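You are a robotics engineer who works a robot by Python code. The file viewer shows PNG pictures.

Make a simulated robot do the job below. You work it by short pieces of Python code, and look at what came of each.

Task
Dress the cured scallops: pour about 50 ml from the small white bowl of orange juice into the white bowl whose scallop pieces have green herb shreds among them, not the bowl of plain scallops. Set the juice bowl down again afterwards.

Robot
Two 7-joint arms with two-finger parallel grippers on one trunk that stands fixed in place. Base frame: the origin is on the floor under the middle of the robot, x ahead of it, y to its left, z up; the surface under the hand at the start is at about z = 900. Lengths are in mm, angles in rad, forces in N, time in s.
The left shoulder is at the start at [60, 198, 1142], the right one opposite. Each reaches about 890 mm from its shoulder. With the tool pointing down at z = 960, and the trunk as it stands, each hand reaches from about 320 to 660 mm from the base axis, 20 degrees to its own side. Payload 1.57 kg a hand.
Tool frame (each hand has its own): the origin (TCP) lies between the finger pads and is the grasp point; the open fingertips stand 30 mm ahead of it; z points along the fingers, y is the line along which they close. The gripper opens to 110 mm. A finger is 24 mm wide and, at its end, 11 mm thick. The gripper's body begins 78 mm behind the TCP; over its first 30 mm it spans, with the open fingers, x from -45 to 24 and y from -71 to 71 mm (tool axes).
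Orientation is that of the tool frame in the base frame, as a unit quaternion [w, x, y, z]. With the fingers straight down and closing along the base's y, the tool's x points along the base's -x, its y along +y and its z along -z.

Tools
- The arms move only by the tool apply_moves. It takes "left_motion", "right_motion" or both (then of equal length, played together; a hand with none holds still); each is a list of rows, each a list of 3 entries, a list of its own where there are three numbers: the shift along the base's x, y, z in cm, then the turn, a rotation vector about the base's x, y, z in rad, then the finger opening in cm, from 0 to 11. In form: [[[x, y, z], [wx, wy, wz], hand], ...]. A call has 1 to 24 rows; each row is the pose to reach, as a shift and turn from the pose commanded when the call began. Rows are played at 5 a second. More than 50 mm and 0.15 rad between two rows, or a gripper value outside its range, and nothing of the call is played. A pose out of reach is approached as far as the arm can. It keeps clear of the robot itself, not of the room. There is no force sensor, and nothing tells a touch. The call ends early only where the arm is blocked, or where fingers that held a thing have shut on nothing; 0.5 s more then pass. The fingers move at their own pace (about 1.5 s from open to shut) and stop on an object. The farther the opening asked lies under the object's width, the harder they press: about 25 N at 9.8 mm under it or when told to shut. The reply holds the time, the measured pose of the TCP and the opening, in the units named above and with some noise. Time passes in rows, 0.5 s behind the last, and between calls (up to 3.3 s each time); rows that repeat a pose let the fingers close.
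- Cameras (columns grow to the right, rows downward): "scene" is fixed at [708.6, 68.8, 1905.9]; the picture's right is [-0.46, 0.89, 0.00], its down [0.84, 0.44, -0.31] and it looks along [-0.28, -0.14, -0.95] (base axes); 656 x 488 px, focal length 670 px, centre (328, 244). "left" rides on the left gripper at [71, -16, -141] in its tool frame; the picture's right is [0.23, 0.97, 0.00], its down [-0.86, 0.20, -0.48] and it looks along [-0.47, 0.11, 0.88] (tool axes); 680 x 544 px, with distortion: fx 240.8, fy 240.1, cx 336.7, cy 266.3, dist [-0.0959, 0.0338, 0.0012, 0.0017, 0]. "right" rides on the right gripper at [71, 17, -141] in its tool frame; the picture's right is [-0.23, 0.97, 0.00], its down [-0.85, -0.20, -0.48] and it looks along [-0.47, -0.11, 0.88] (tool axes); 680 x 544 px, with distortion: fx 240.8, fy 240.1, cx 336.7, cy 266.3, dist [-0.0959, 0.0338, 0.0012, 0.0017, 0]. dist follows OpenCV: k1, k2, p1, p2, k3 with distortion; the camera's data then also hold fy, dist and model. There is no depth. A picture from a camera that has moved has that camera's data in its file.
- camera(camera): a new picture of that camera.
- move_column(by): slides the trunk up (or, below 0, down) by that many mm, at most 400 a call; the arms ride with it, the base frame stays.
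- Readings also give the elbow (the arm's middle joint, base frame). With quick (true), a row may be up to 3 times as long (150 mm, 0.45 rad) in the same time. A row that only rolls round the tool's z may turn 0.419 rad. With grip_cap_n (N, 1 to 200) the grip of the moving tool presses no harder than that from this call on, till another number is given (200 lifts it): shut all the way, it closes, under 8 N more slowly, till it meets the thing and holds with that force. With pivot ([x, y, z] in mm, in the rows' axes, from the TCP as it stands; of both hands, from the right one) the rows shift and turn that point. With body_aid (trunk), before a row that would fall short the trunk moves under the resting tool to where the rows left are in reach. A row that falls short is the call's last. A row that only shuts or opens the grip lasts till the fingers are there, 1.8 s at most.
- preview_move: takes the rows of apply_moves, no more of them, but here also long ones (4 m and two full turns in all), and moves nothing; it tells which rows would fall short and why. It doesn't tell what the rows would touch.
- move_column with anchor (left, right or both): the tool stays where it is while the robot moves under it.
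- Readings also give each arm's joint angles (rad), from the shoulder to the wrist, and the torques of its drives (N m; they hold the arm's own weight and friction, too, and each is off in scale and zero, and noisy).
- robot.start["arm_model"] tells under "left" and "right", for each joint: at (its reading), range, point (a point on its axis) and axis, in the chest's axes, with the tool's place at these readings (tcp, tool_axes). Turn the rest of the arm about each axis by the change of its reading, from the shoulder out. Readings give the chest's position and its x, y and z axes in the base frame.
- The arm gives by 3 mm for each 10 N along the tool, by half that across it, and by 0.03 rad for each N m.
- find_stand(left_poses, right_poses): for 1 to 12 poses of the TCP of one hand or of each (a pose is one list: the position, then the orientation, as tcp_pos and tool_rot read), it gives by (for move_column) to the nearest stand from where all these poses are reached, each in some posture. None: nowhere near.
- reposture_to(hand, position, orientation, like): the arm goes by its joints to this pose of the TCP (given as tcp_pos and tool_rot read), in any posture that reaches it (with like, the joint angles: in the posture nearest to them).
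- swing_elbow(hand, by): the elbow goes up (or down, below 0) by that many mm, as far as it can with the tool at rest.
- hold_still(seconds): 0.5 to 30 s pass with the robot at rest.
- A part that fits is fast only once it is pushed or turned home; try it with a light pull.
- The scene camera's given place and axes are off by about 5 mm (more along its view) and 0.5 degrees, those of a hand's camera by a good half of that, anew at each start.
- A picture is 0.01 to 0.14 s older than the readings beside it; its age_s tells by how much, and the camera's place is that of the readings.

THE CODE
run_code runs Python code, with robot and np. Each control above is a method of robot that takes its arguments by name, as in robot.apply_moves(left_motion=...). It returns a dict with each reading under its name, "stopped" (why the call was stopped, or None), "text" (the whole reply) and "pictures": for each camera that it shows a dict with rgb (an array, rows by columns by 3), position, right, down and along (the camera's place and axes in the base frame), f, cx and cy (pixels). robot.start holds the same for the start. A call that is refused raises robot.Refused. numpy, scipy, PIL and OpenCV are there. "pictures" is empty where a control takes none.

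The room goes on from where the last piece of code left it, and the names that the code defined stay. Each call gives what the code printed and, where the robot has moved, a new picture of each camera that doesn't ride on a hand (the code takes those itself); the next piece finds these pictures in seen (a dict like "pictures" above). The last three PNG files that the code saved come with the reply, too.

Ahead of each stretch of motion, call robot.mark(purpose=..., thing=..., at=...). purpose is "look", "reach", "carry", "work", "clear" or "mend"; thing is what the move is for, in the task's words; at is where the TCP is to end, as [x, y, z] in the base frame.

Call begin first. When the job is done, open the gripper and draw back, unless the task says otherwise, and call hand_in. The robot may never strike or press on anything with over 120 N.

Request:
begin()

```text
The code runs in /workdir/runs/start0.
time_s: 0.0
left_tcp_pos: [493.3, 201.4, 1167.3]
left_tool_rot: [-0.002, 0.0, 1.0, 0.001]
left_finger_gap: 109.8
left_joint angles: [-0.86, 0.312, -0.815, 1.559, -0.126, 1.393, 0.093]
left_joint torques: [-3.68, -6.71, 1.02, -7.4, -0.02, 0.03, 0.05]
left_elbow: [158.4, 228.3, 1435.1]
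right_tcp_pos: [461.8, -218.9, 1167.5]
right_tool_rot: [0.0, 0.0, 1.0, 0.0]
right_finger_gap: 110.0
right_joint angles: [-0.99, 0.178, -0.908, 1.684, -0.213, 1.381, 0.131]
right_joint torques: [-3.57, -3.69, 2.08, -7.88, 0.06, 0.02, 0.08]
right_elbow: [126.7, -256.3, 1439.7]
trunk travel left (down, up): [-590.0, 0.0]
chest position: [1.6, -1.2, 1142.0]
chest axes: [[1.0, -0.0002, -0.0015], [0.0002, 1.0, 0.0001], [0.0015, -0.0001, 1.0]]
at 0 s; pictures: scene
```

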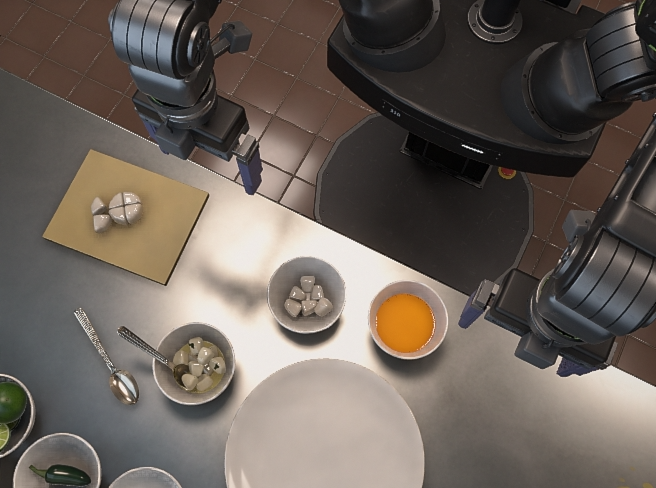

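```python
import cv2
from PIL import Image
S=robot.start
print(S.keys())
print(S['arm_model'])
sc=S['pictures']['scene']
print({k:v for k,v in sc.items() if k!='rgb'})
L=robot.camera(camera='left'); R=robot.camera(camera='right')
print(L['text'])
L0=L['pictures']['left'];R0=R['pictures']['right']
for p in (L0,R0): print({k:v for k,v in p.items() if k!='rgb'})
def save(p,name,box=None,z=1):
    im=p['rgb'] if isinstance(p,dict) else p
    im=np.asarray(im).astype(np.uint8)
    if box: im=im[box[1]:box[3],box[0]:box[2]]
    if z!=1: im=cv2.resize(im,None,fx=z,fy=z,interpolation=cv2.INTER_CUBIC)
    Image.fromarray(im).save(name)
save(L0,'l0.png',z=2);save(R0,'r0.png',z=2);save(sc,'s0.png',(100,230,480,440),4)
```

```text
dict_keys(['stopped', 'text', 'time_s', 'left_tcp_pos', 'left_tool_rot', 'left_finger_gap', 'left_joint angles', 'left_joint torques', 'left_elbow', 'right_tcp_pos', 'right_tool_rot', 'right_finger_gap', 'right_joint angles', 'right_joint torques', 'right_elbow', 'trunk travel left (down, up)', 'chest position', 'chest axes', 'pictures', 'arm_model'])
{'left': {'at': [-0.86115, 0.31172, -0.81524, 1.55788, -0.12549, 1.3919, 0.0918], 'range': [[-2.25147, 2.25147], [-1.46608, 2.05949], [-2.56563, 2.56563], [0.03491, 2.56563], [-2.86234, 2.86234], [-1.41372, 1.41372], [-3.00197, 3.00197]], 'point': [[58.6, 143.5, -150.3], [58.3, 198.5, 0.3], [76.7, 208.5, 90.3], [154.7, 228.4, 293.5], [266.5, 222.7, 309.9], [489.8, 202.1, 269.7], [489.9, 202.1, 199.7]], 'axis': [[-0.0014, 0.343, 0.9394], [0.759, 0.612, -0.2224], [-0.1984, -0.1079, -0.9742], [0.069, 0.9899, -0.1237], [-0.9802, 0.0903, 0.1764], [0.0917, 0.9958, -0.0005], [-0.0015, 0.0007, 1.0]], 'slides': [False, False, False, False, False, False, False], 'tcp': [490.1, 201.9, 26.7], 'tool_axes': [[-1.0, 0.0, -0.0015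], [0.0, 1.0, -0.0007], [0.0015, -0.0007, -1.0]]}, 'right': {'at': [-0.98908, 0.17855, -0.90792, 1.68424, -0.21241, 1.38056, 0.13107], 'range': [[-2.25147, 2.25147], [-1.46608, 2.05949], [-2.56563, 2.56563], [0.03491, 2.56563], [-2.86234, 2.86234], [-1.41372, 1.41372], [-3.00197, 3.00197]], 'point': [[58.6, -143.4, -150.2], [58.3, -198.3, 0.3], [67.2, -216.6, 90.5], [123.7, -255.5, 298.0], [235.6, -248.5, 312.8], [457.6, -219.4, 270.4], [457.8, -219.4, 200.4]], 'axis': [[0.0014, 0.3428, -0.9394], [-0.8359, 0.5161, 0.1871], [0.0961, -0.198, 0.9755], [-0.0883, 0.9745, 0.2065], [0.9742, 0.1277, -0.1861], [-0.1301, 0.9915, -0.0006], [0.0031, -0.0002, -1.0]], 'slides': [False, False, False, False, False, False, False], 'tcp': [458.3, -219.4, 27.3], 'tool_axes': [[-1.0, 0.0006, -0.0031], [0.0006, 1.0, -0.0002], [0.0031, -0.0002, -1.0]]}}
{'position': array([ 708.6,   68.8, 1905.9]), 'right': array([-0.4582,  0.8889,  0.    ]), 'down': array([ 0.8445,  0.4353, -0.3119]), 'along': array([-0.2773, -0.1429, -0.9501]), 'f': 670.4, 'cx': 328.0, 'cy': 244.0, 'age_s': 0.042}
taken
{'position': array([ 424.2,  186.4, 1307.5]), 'right': array([-2.261e-01,  9.741e-01,  2.000e-04]), 'down': array([0.8555, 0.1984, 0.4783]), 'along': array([ 0.4658,  0.1084, -0.8782]), 'f': 240.8, 'cx': 336.7, 'cy': 266.3, 'fy': 240.1, 'dist': array([-0.0959,  0.0338,  0.0012,  0.0017,  0.    ]), 'model': 'radial', 'age_s': 0.045}
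{'position': array([ 390.3, -201.9, 1309.4]), 'right': array([2.266e-01, 9.740e-01, 4.000e-04]), 'down': array([ 0.8549, -0.1991,  0.4792]), 'along': array([ 0.4668, -0.1083, -0.8778]), 'f': 240.8, 'cx': 336.7, 'cy': 266.3, 'fy': 240.1, 'dist': array([-0.0959,  0.0338,  0.0012,  0.0017,  0.    ]), 'model': 'radial', 'age_s': 0.016}
at 0 s; pictures: l0.png, r0.png, s0.png
```

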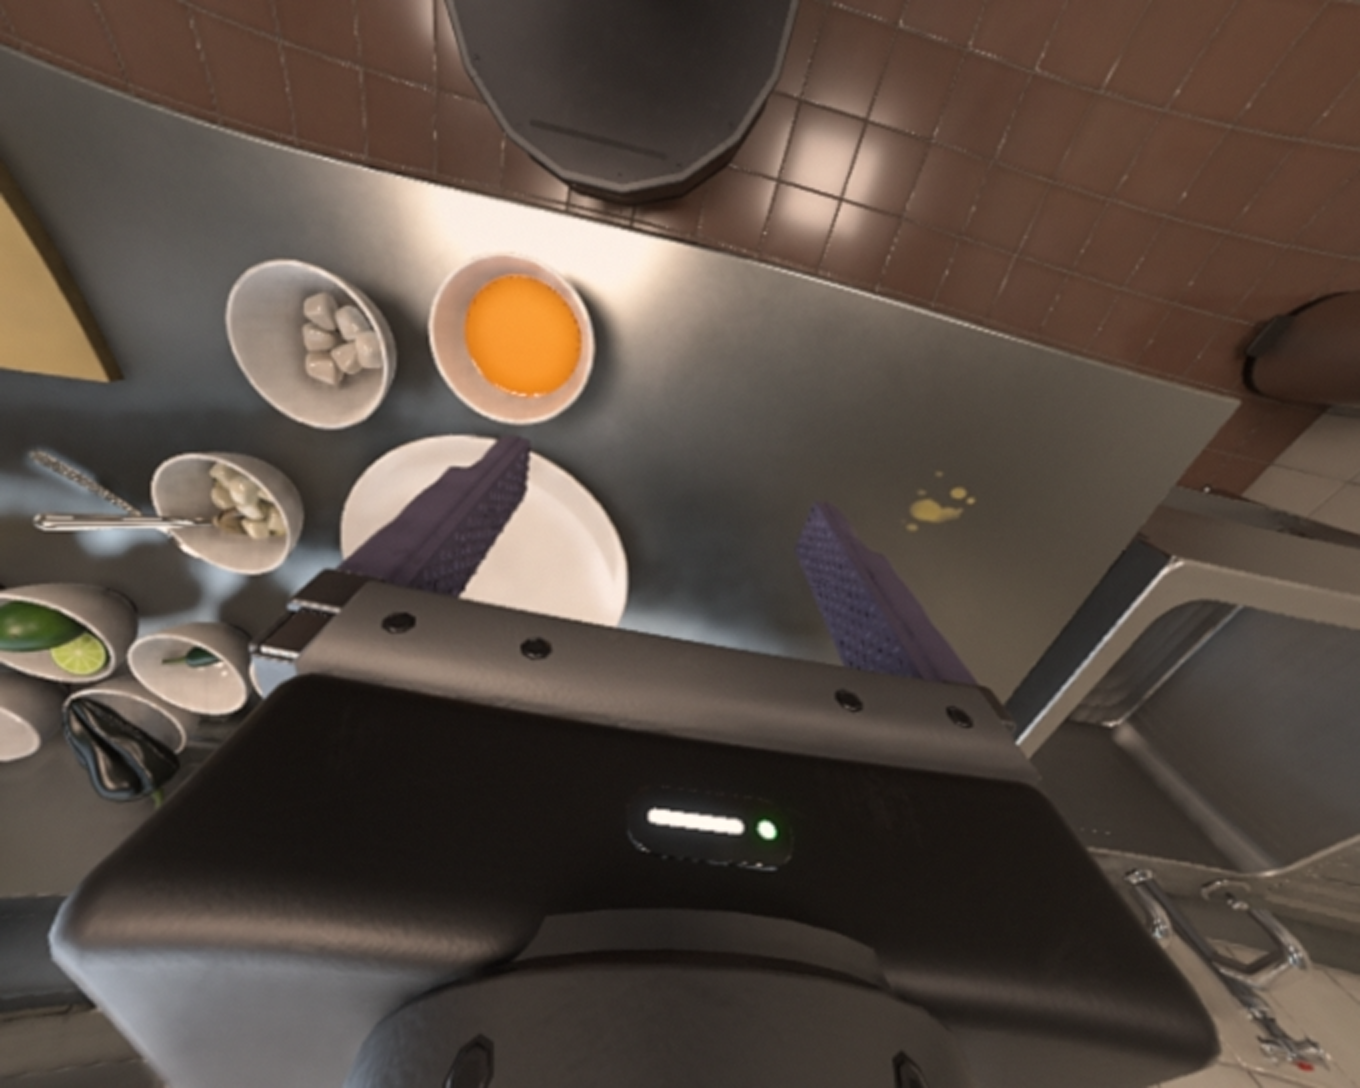

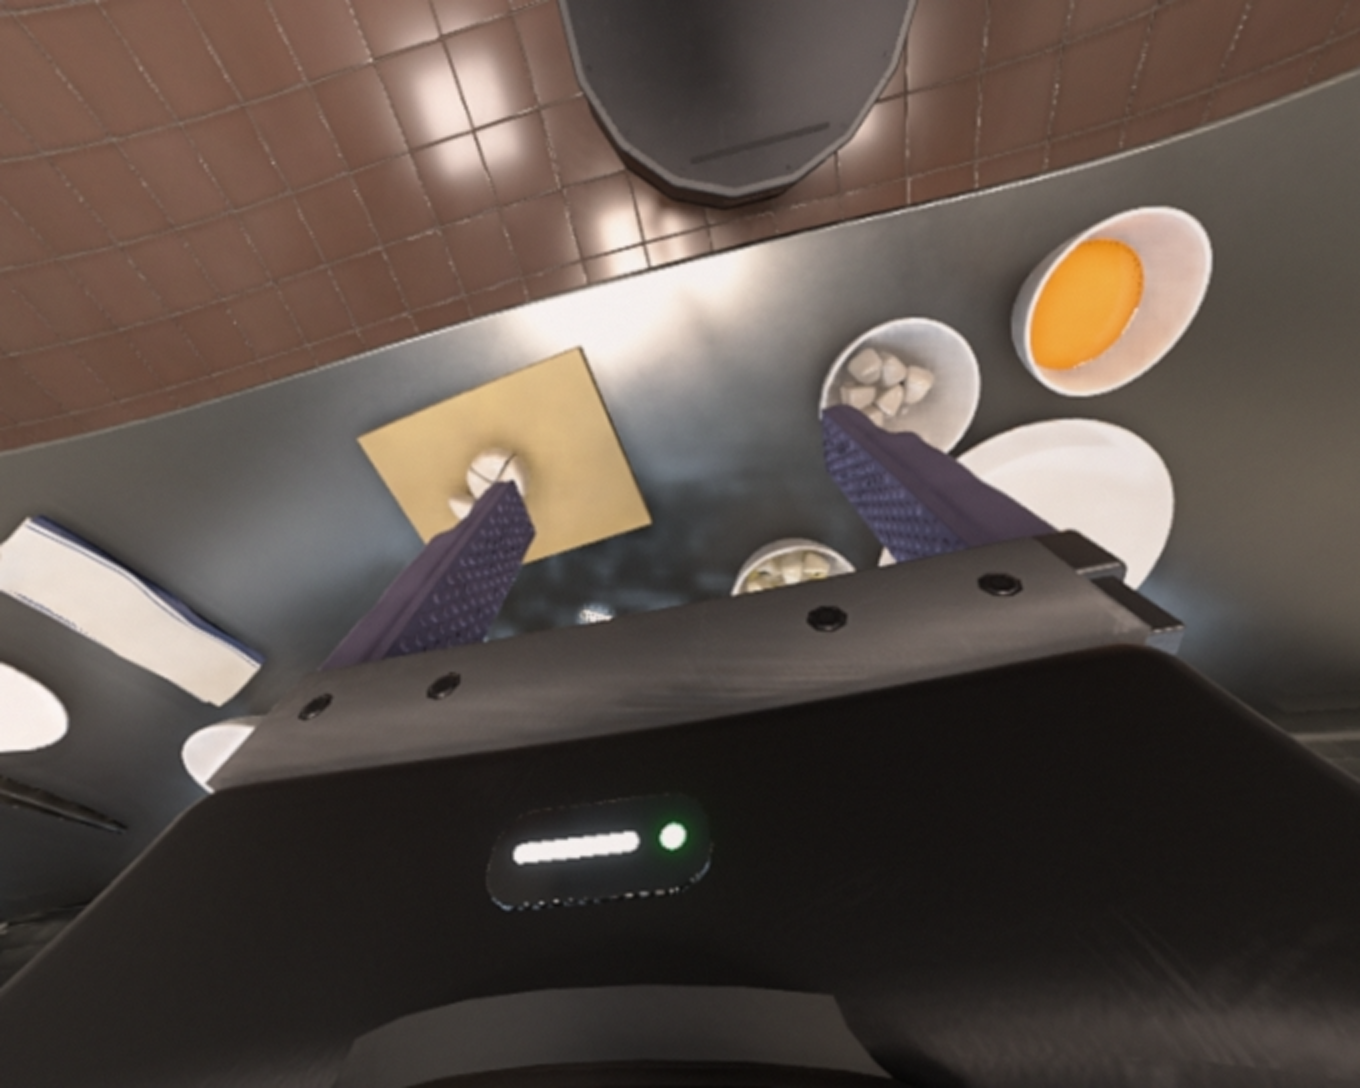

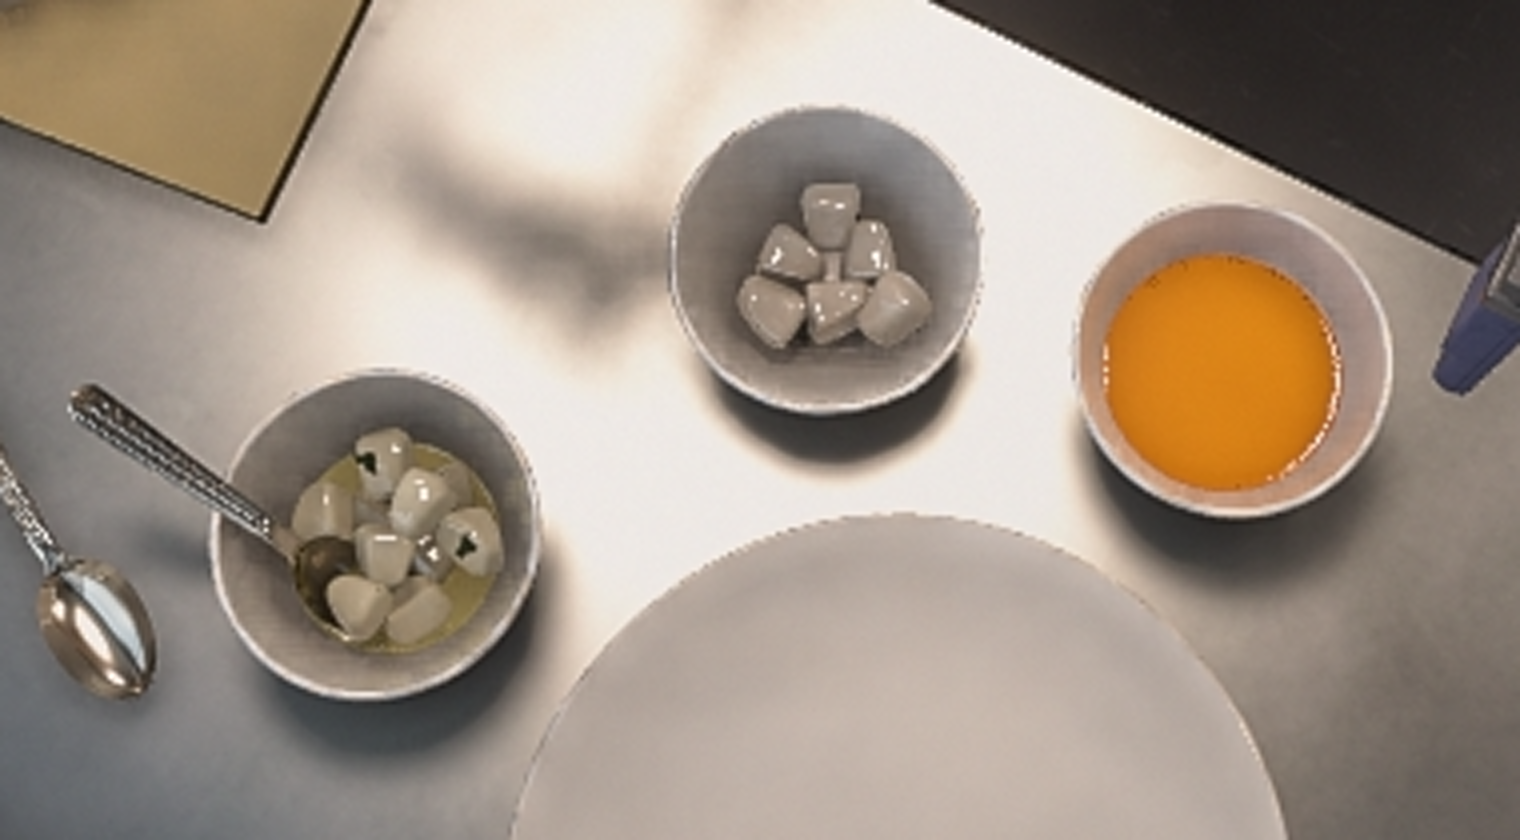

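```python
def proj(p,X):
    X=np.atleast_2d(X)-p['position']
    x=X@p['right'];y=X@p['down'];z=X@p['along']
    x=x/z;y=y/z
    if 'dist' in p:
        k1,k2,p1,p2,k3=p['dist'];r2=x*x+y*y
        s=1+k1*r2+k2*r2**2+k3*r2**3
        x,y=x*s+2*p1*x*y+p2*(r2+2*x*x), y*s+p1*(r2+2*y*y)+2*p2*x*y
    return np.c_[p['f']*x+p['cx'],p.get('fy',p['f'])*y+p['cy']]
def ray(p,uv):
    uv=np.atleast_2d(np.array(uv,float))
    if 'dist' in p:
        K=np.array([[p['f'],0,p['cx']],[0,p['fy'],p['cy']],[0,0,1]])
        n=cv2.undistortPointsIter(uv.reshape(-1,1,2),K,np.array(p['dist']),None,None,(3,100,1e-9)).reshape(-1,2)
    else: n=(uv-[p['cx'],p['cy']])/p['f']
    d=n[:,:1]*p['right']+n[:,1:]*p['down']+p['along']
    return d/np.linalg.norm(d,axis=1,keepdims=True)
def atz(p,uv,z):
    d=ray(p,uv);t=(z-p['position'][2])/d[:,2]
    return p['position']+d*t[:,None]
save(L0,'l0.png',(200,110,320,230),9);save(R0,'r0.png',(495,90,615,210),9);save(sc,'s0.png',(350,260,470,380),9)
print(atz(sc,[[408,320],[306.5,294.5],[194,363.5]],960))
```

```text
[[ 481.84232771   80.81918212  960.        ]
 [ 515.26977742  -65.87393806  960.        ]
 [ 675.51075377 -159.7337581   960.        ]]
at 0 s; pictures: l0.png, r0.png, s0.png
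```

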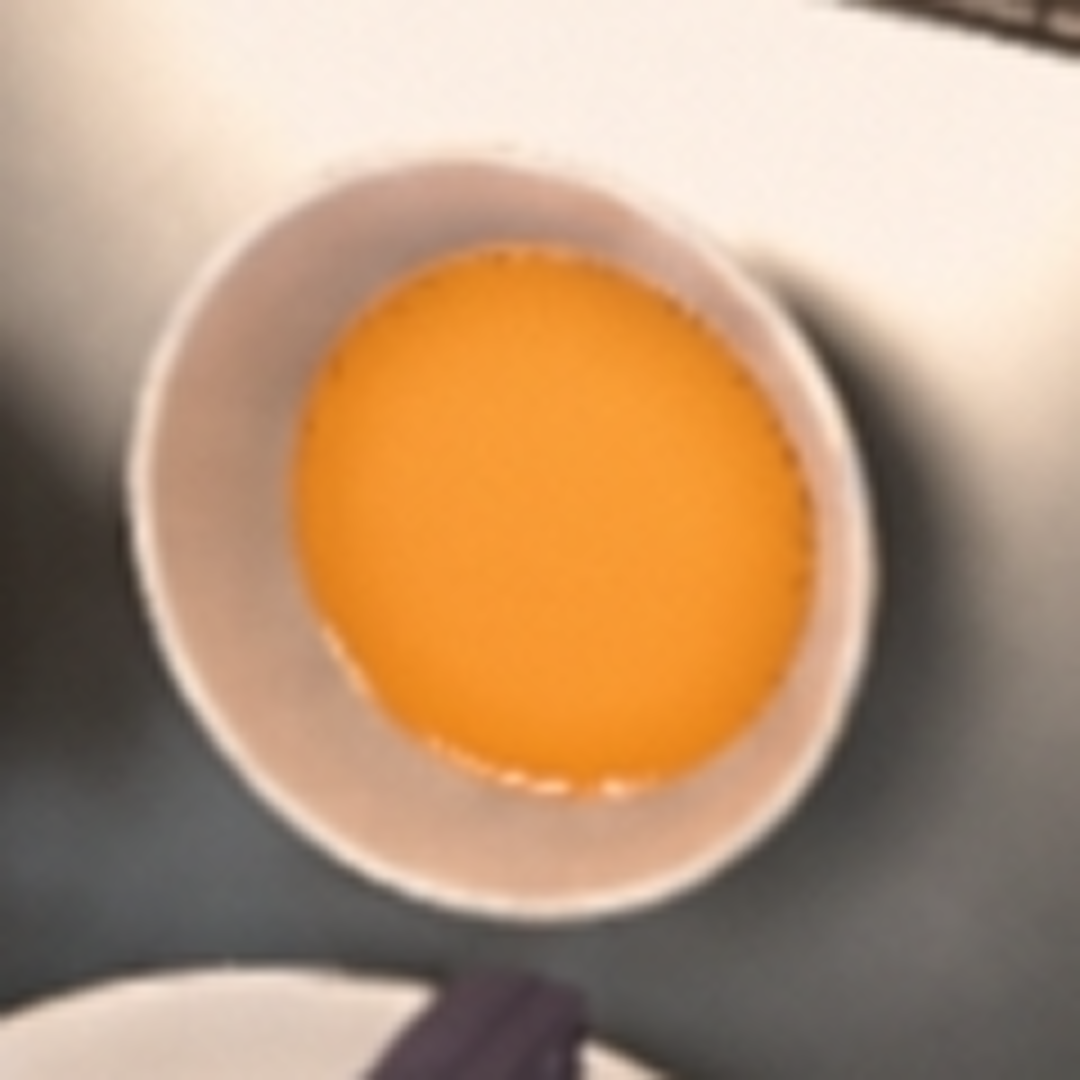

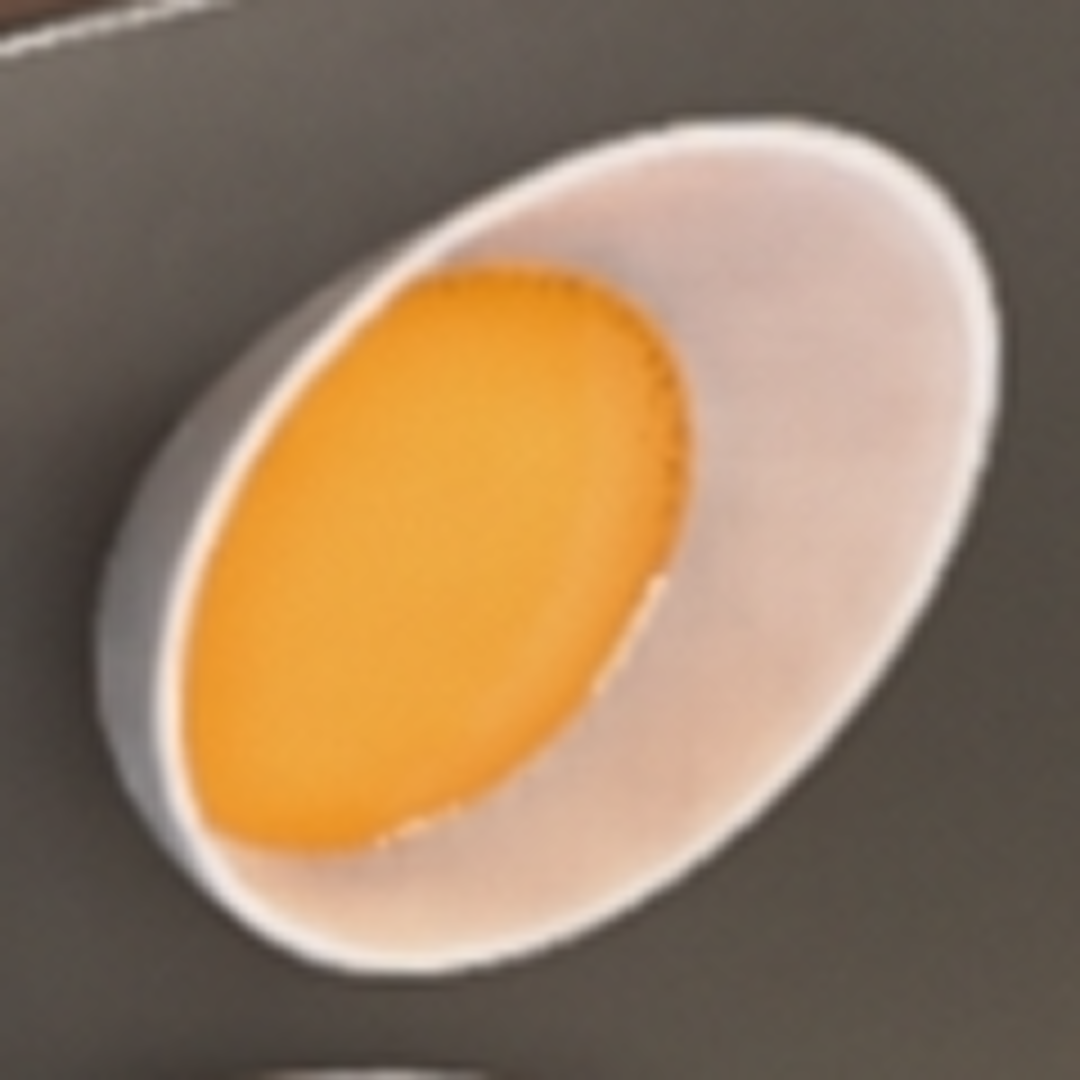

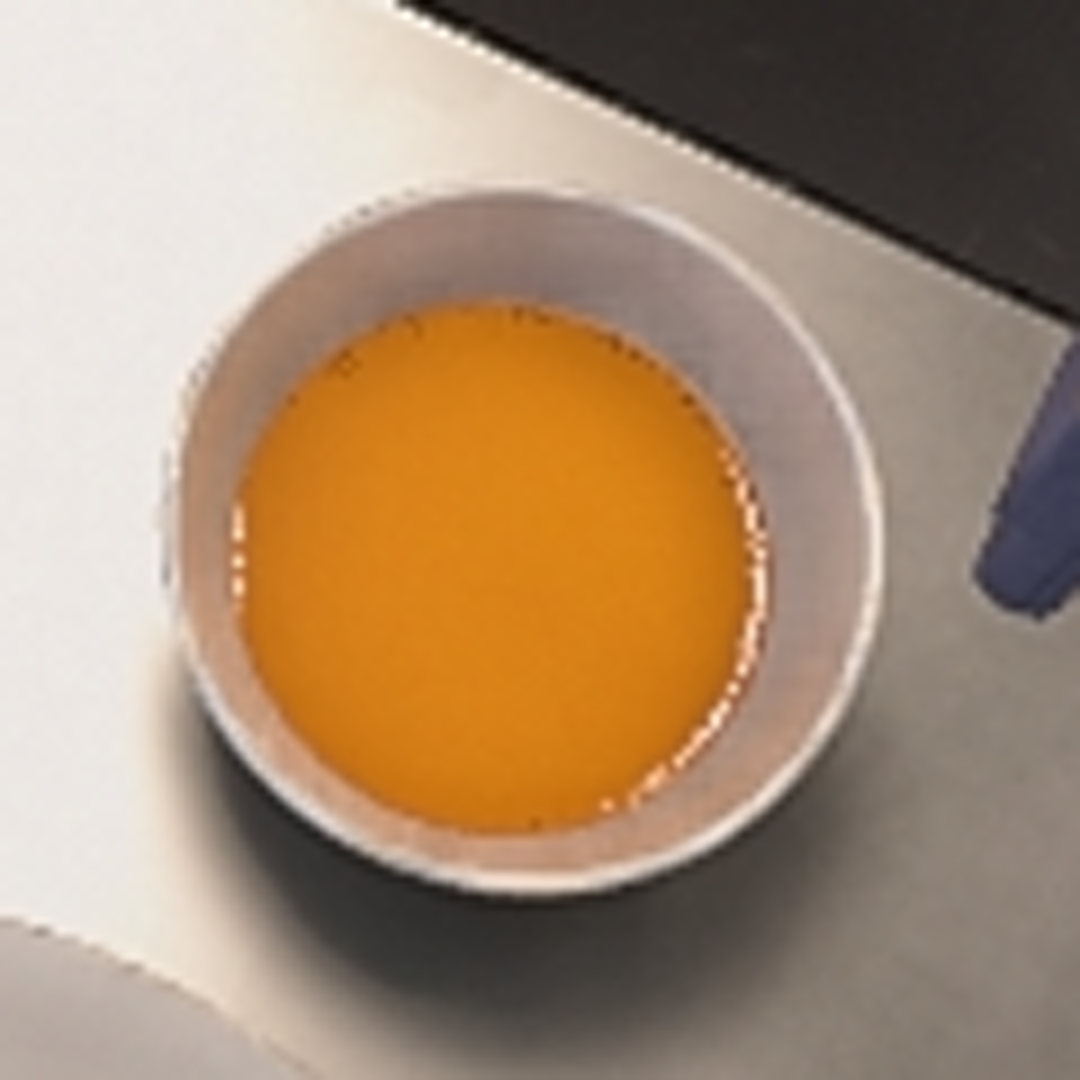

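```python
from scipy.optimize import least_squares
def uz(pts,box,z): return (np.array(pts,float)+.5)/z-.5+box[:2]
bL=np.array((200,110));bR=np.array((495,90));bS=np.array((350,260))
rimL=uz([(127,480),(141,600),(190,715),(270,815),(380,885),(540,923),(690,890),(790,815),(858,690),(878,570),(855,430),(790,315),(150,370),(200,275)],bL,9)
rimR=uz([(760,116),(880,142),(965,220),(1001,350),(985,480),(920,630),(820,760),(700,865),(550,945),(410,975),(290,950),(200,870),(157,710),(180,565),(250,425),(370,285),(500,190),(630,136)],bR,9)
rimS=uz([(886,540),(860,660),(790,780),(670,868),(530,897),(390,870),(260,790),(190,680),(163,540),(195,375),(370,205),(520,180),(660,208),(780,295),(860,415)],bS,9)
def orange(p,box=None):
    im=np.asarray(p['rgb']).astype(np.uint8)
    z=4
    big=cv2.resize(im,None,fx=z,fy=z,interpolation=cv2.INTER_CUBIC).astype(float)
    s=(big[...,0]-big[...,2])/(big[...,0]+5)
    m=((s>0.56)&(big[...,0]>110)&(big[...,1]<0.8*big[...,0])).astype(np.uint8)
    if box is not None:
        mm=np.zeros_like(m);mm[box[1]*z:box[3]*z,box[0]*z:box[2]*z]=1;m*=mm
    cs,_=cv2.findContours(m,cv2.RETR_EXTERNAL,cv2.CHAIN_APPROX_NONE)
    c=max(cs,key=cv2.contourArea).reshape(-1,2)
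    return (c+.5)/z-.5
jL=orange(L0);jR=orange(R0);jS=orange(sc)
jRz=(jR-bR+.5)*9
keep=((jRz[:,0]-200)*(270-830)-(jRz[:,1]-830)*(430-200))<-15000
jR=jR[keep]
def fitc(views,x0):
    def res(q):
        r=[]
        for p,uv in views:
            P=atz(p,uv,q[2]); r.append((np.hypot(P[:,0]-q[0],P[:,1]-q[1])-q[3])/np.sqrt(len(uv)))
        return np.concatenate(r)
    s=least_squares(res,x0);return s.x.round(1),np.sqrt(2*s.cost/len(views)).round(2)
def fit1(p,uv,z):
    P=atz(p,uv,z)
    s=least_squares(lambda q:np.hypot(P[:,0]-q[0],P[:,1]-q[1])-q[2],[*P[:,:2].mean(0),50]);return s.x.round(1),np.std(s.fun).round(2)
for nm,(a,b,c) in dict(rim=(rimL,rimR,rimS),juice=(jL,jR,jS)).items():
    print(nm,fitc([(L0,a),(R0,b),(sc,c)],[480,80,960,55]),fitc([(L0,a),(R0,b)],[480,80,960,55]))
    z=fitc([(L0,a),(R0,b)],[480,80,960,55])[0][2]
    print(fit1(L0,a,z),fit1(R0,b,z),fit1(sc,c,z))
save(L0,'l0.png',(0,115,210,305),6);save(R0,'r0.png',(355,145,505,305),7);save(sc,'s0.png',(105,300,245,420),9)
```

```text
rim (array([478.9,  84.2, 964.8,  58.9]), np.float64(5.15)) (array([477.2,  86.4, 964.8,  59.7]), np.float64(5.02))
(array([487.4,  86.9,  57.3]), np.float64(0.46)) (array([471.1,  87. ,  58.8]), np.float64(0.33)) (array([481.5,  79. ,  57.6]), np.float64(0.62))
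juice (array([479.3,  83.3, 935.8,  43.4]), np.float64(5.78)) (array([478.5,  86.6, 935.9,  42.7]), np.float64(5.96))
(array([487. ,  86.5,  42.9]), np.float64(0.72)) (array([470.2,  85. ,  44. ]), np.float64(0.6)) (array([481.6,  77.7,  43.1]), np.float64(0.97))
at 0 s; pictures: l0.png, r0.png, s0.png
```

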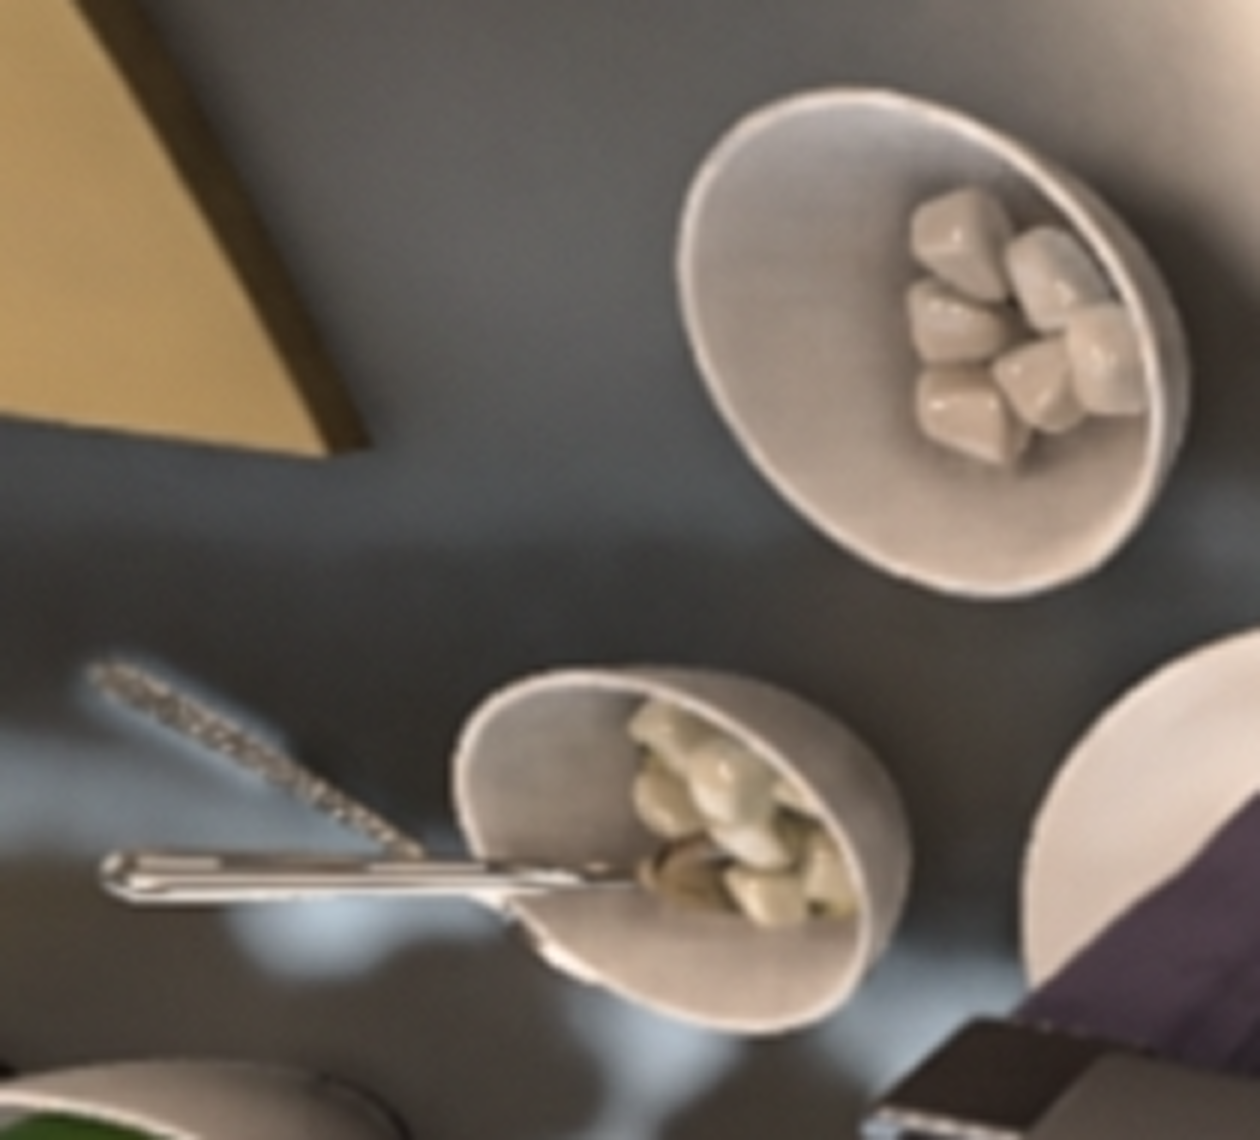

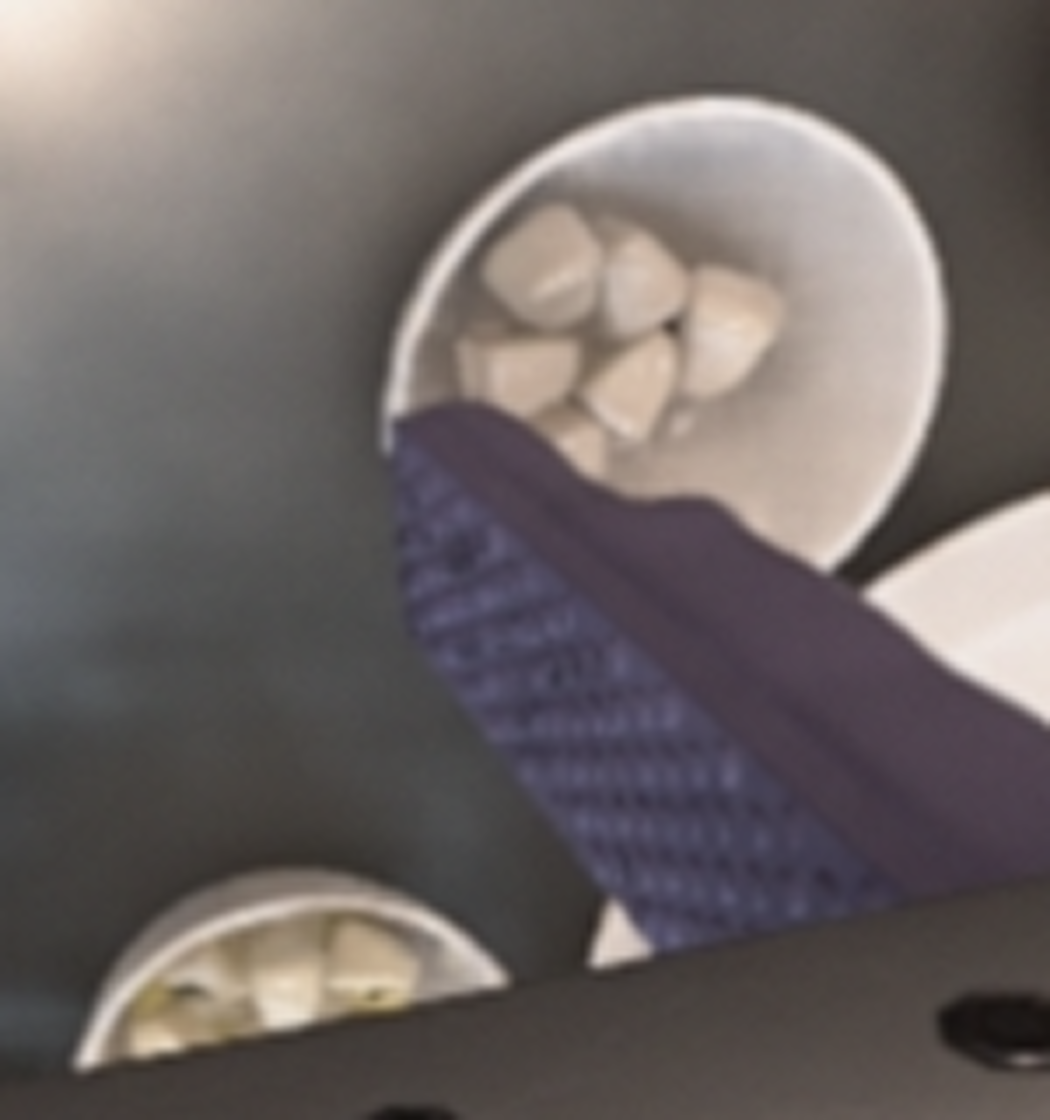

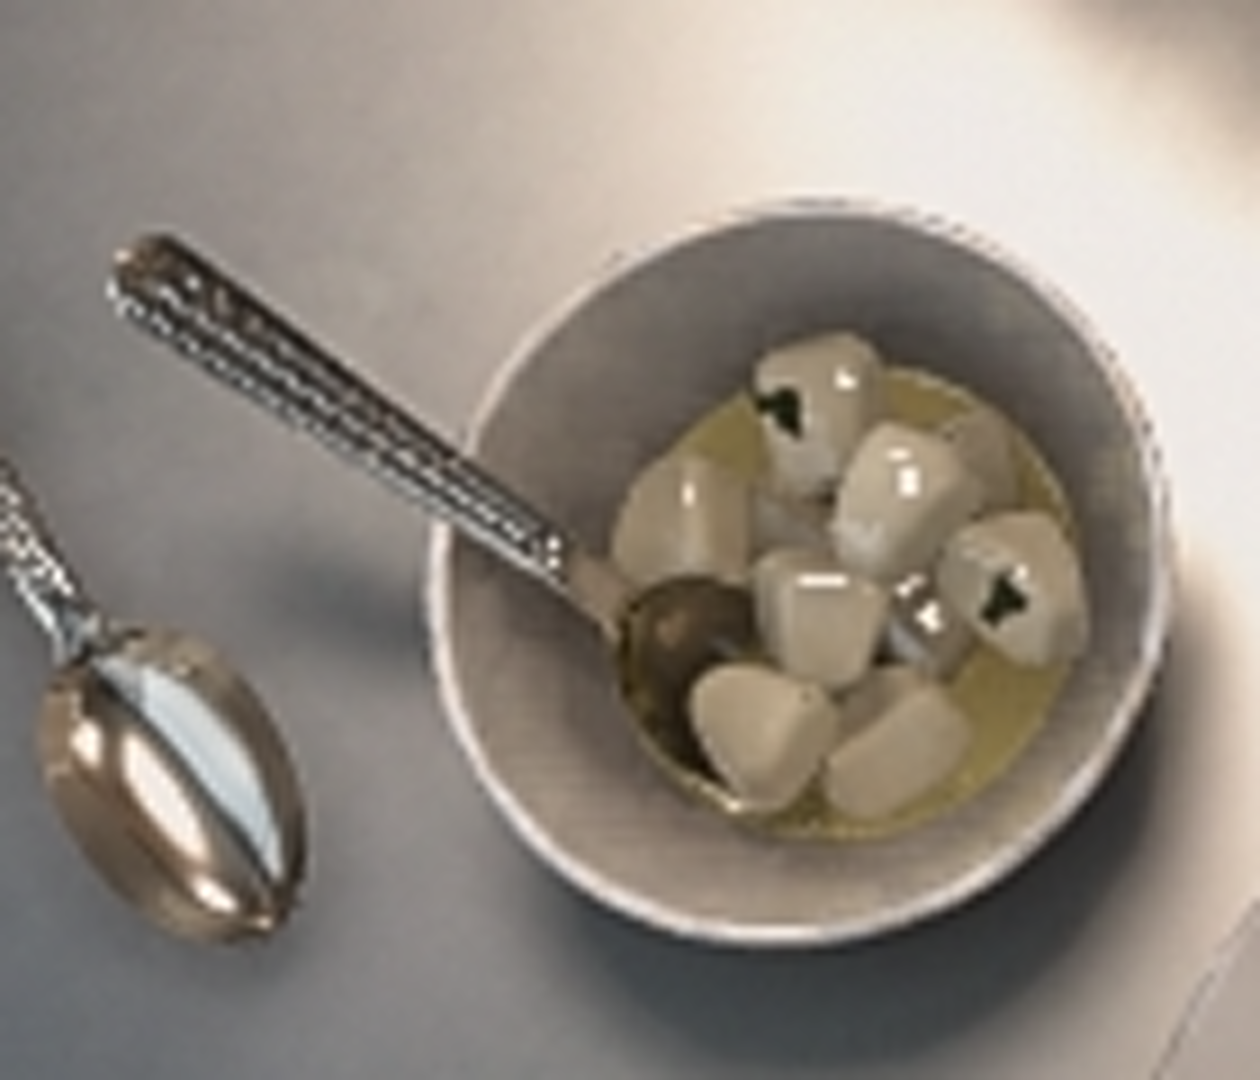

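```python
def avgpic(cam,n=6):
    ps=[robot.camera(camera=cam)['pictures'][cam] for _ in range(n)]
    p=dict(ps[0])
    for k in ('rgb','position','right','down','along'): p[k]=np.mean([np.asarray(q[k],float) for q in ps],0)
    M=np.c_[p['right'],p['down'],p['along']];U,_,Vt=np.linalg.svd(M);M=U@Vt
    p['right'],p['down'],p['along']=M.T
    print(cam,p['position'].round(1),np.std([q['position'] for q in ps],0).round(2),np.std([q['along'] for q in ps],0).round(4))
    return p
L1=avgpic('left');R1=avgpic('right');S1=avgpic('scene')
for p,uv in ((L1,rimL),(R1,rimR),(S1,rimS)): print(fit1(p,uv,964.8))
print(robot.camera(camera='left').keys())
save(L1,'l0.png',(0,0,450,350),3);save(R1,'r0.png',(160,0,680,350),3);save(S1,'s0.png',None,2)
```

```text
left [ 424.2  186.4 1307.5] [0. 0. 0.] [0. 0. 0.]
right [ 390.3 -201.9 1309.4] [0. 0. 0.] [0. 0. 0.]
scene [ 708.6   68.8 1905.9] [0. 0. 0.] [0. 0. 0.]
(array([487.4,  86.9,  57.3]), np.float64(0.46))
(array([471.1,  87. ,  58.8]), np.float64(0.33))
(array([481.6,  79. ,  57.6]), np.float64(0.62))
dict_keys(['stopped', 'text', 'taken', 'pictures'])
at 0 s; pictures: l0.png, r0.png, s0.png
```

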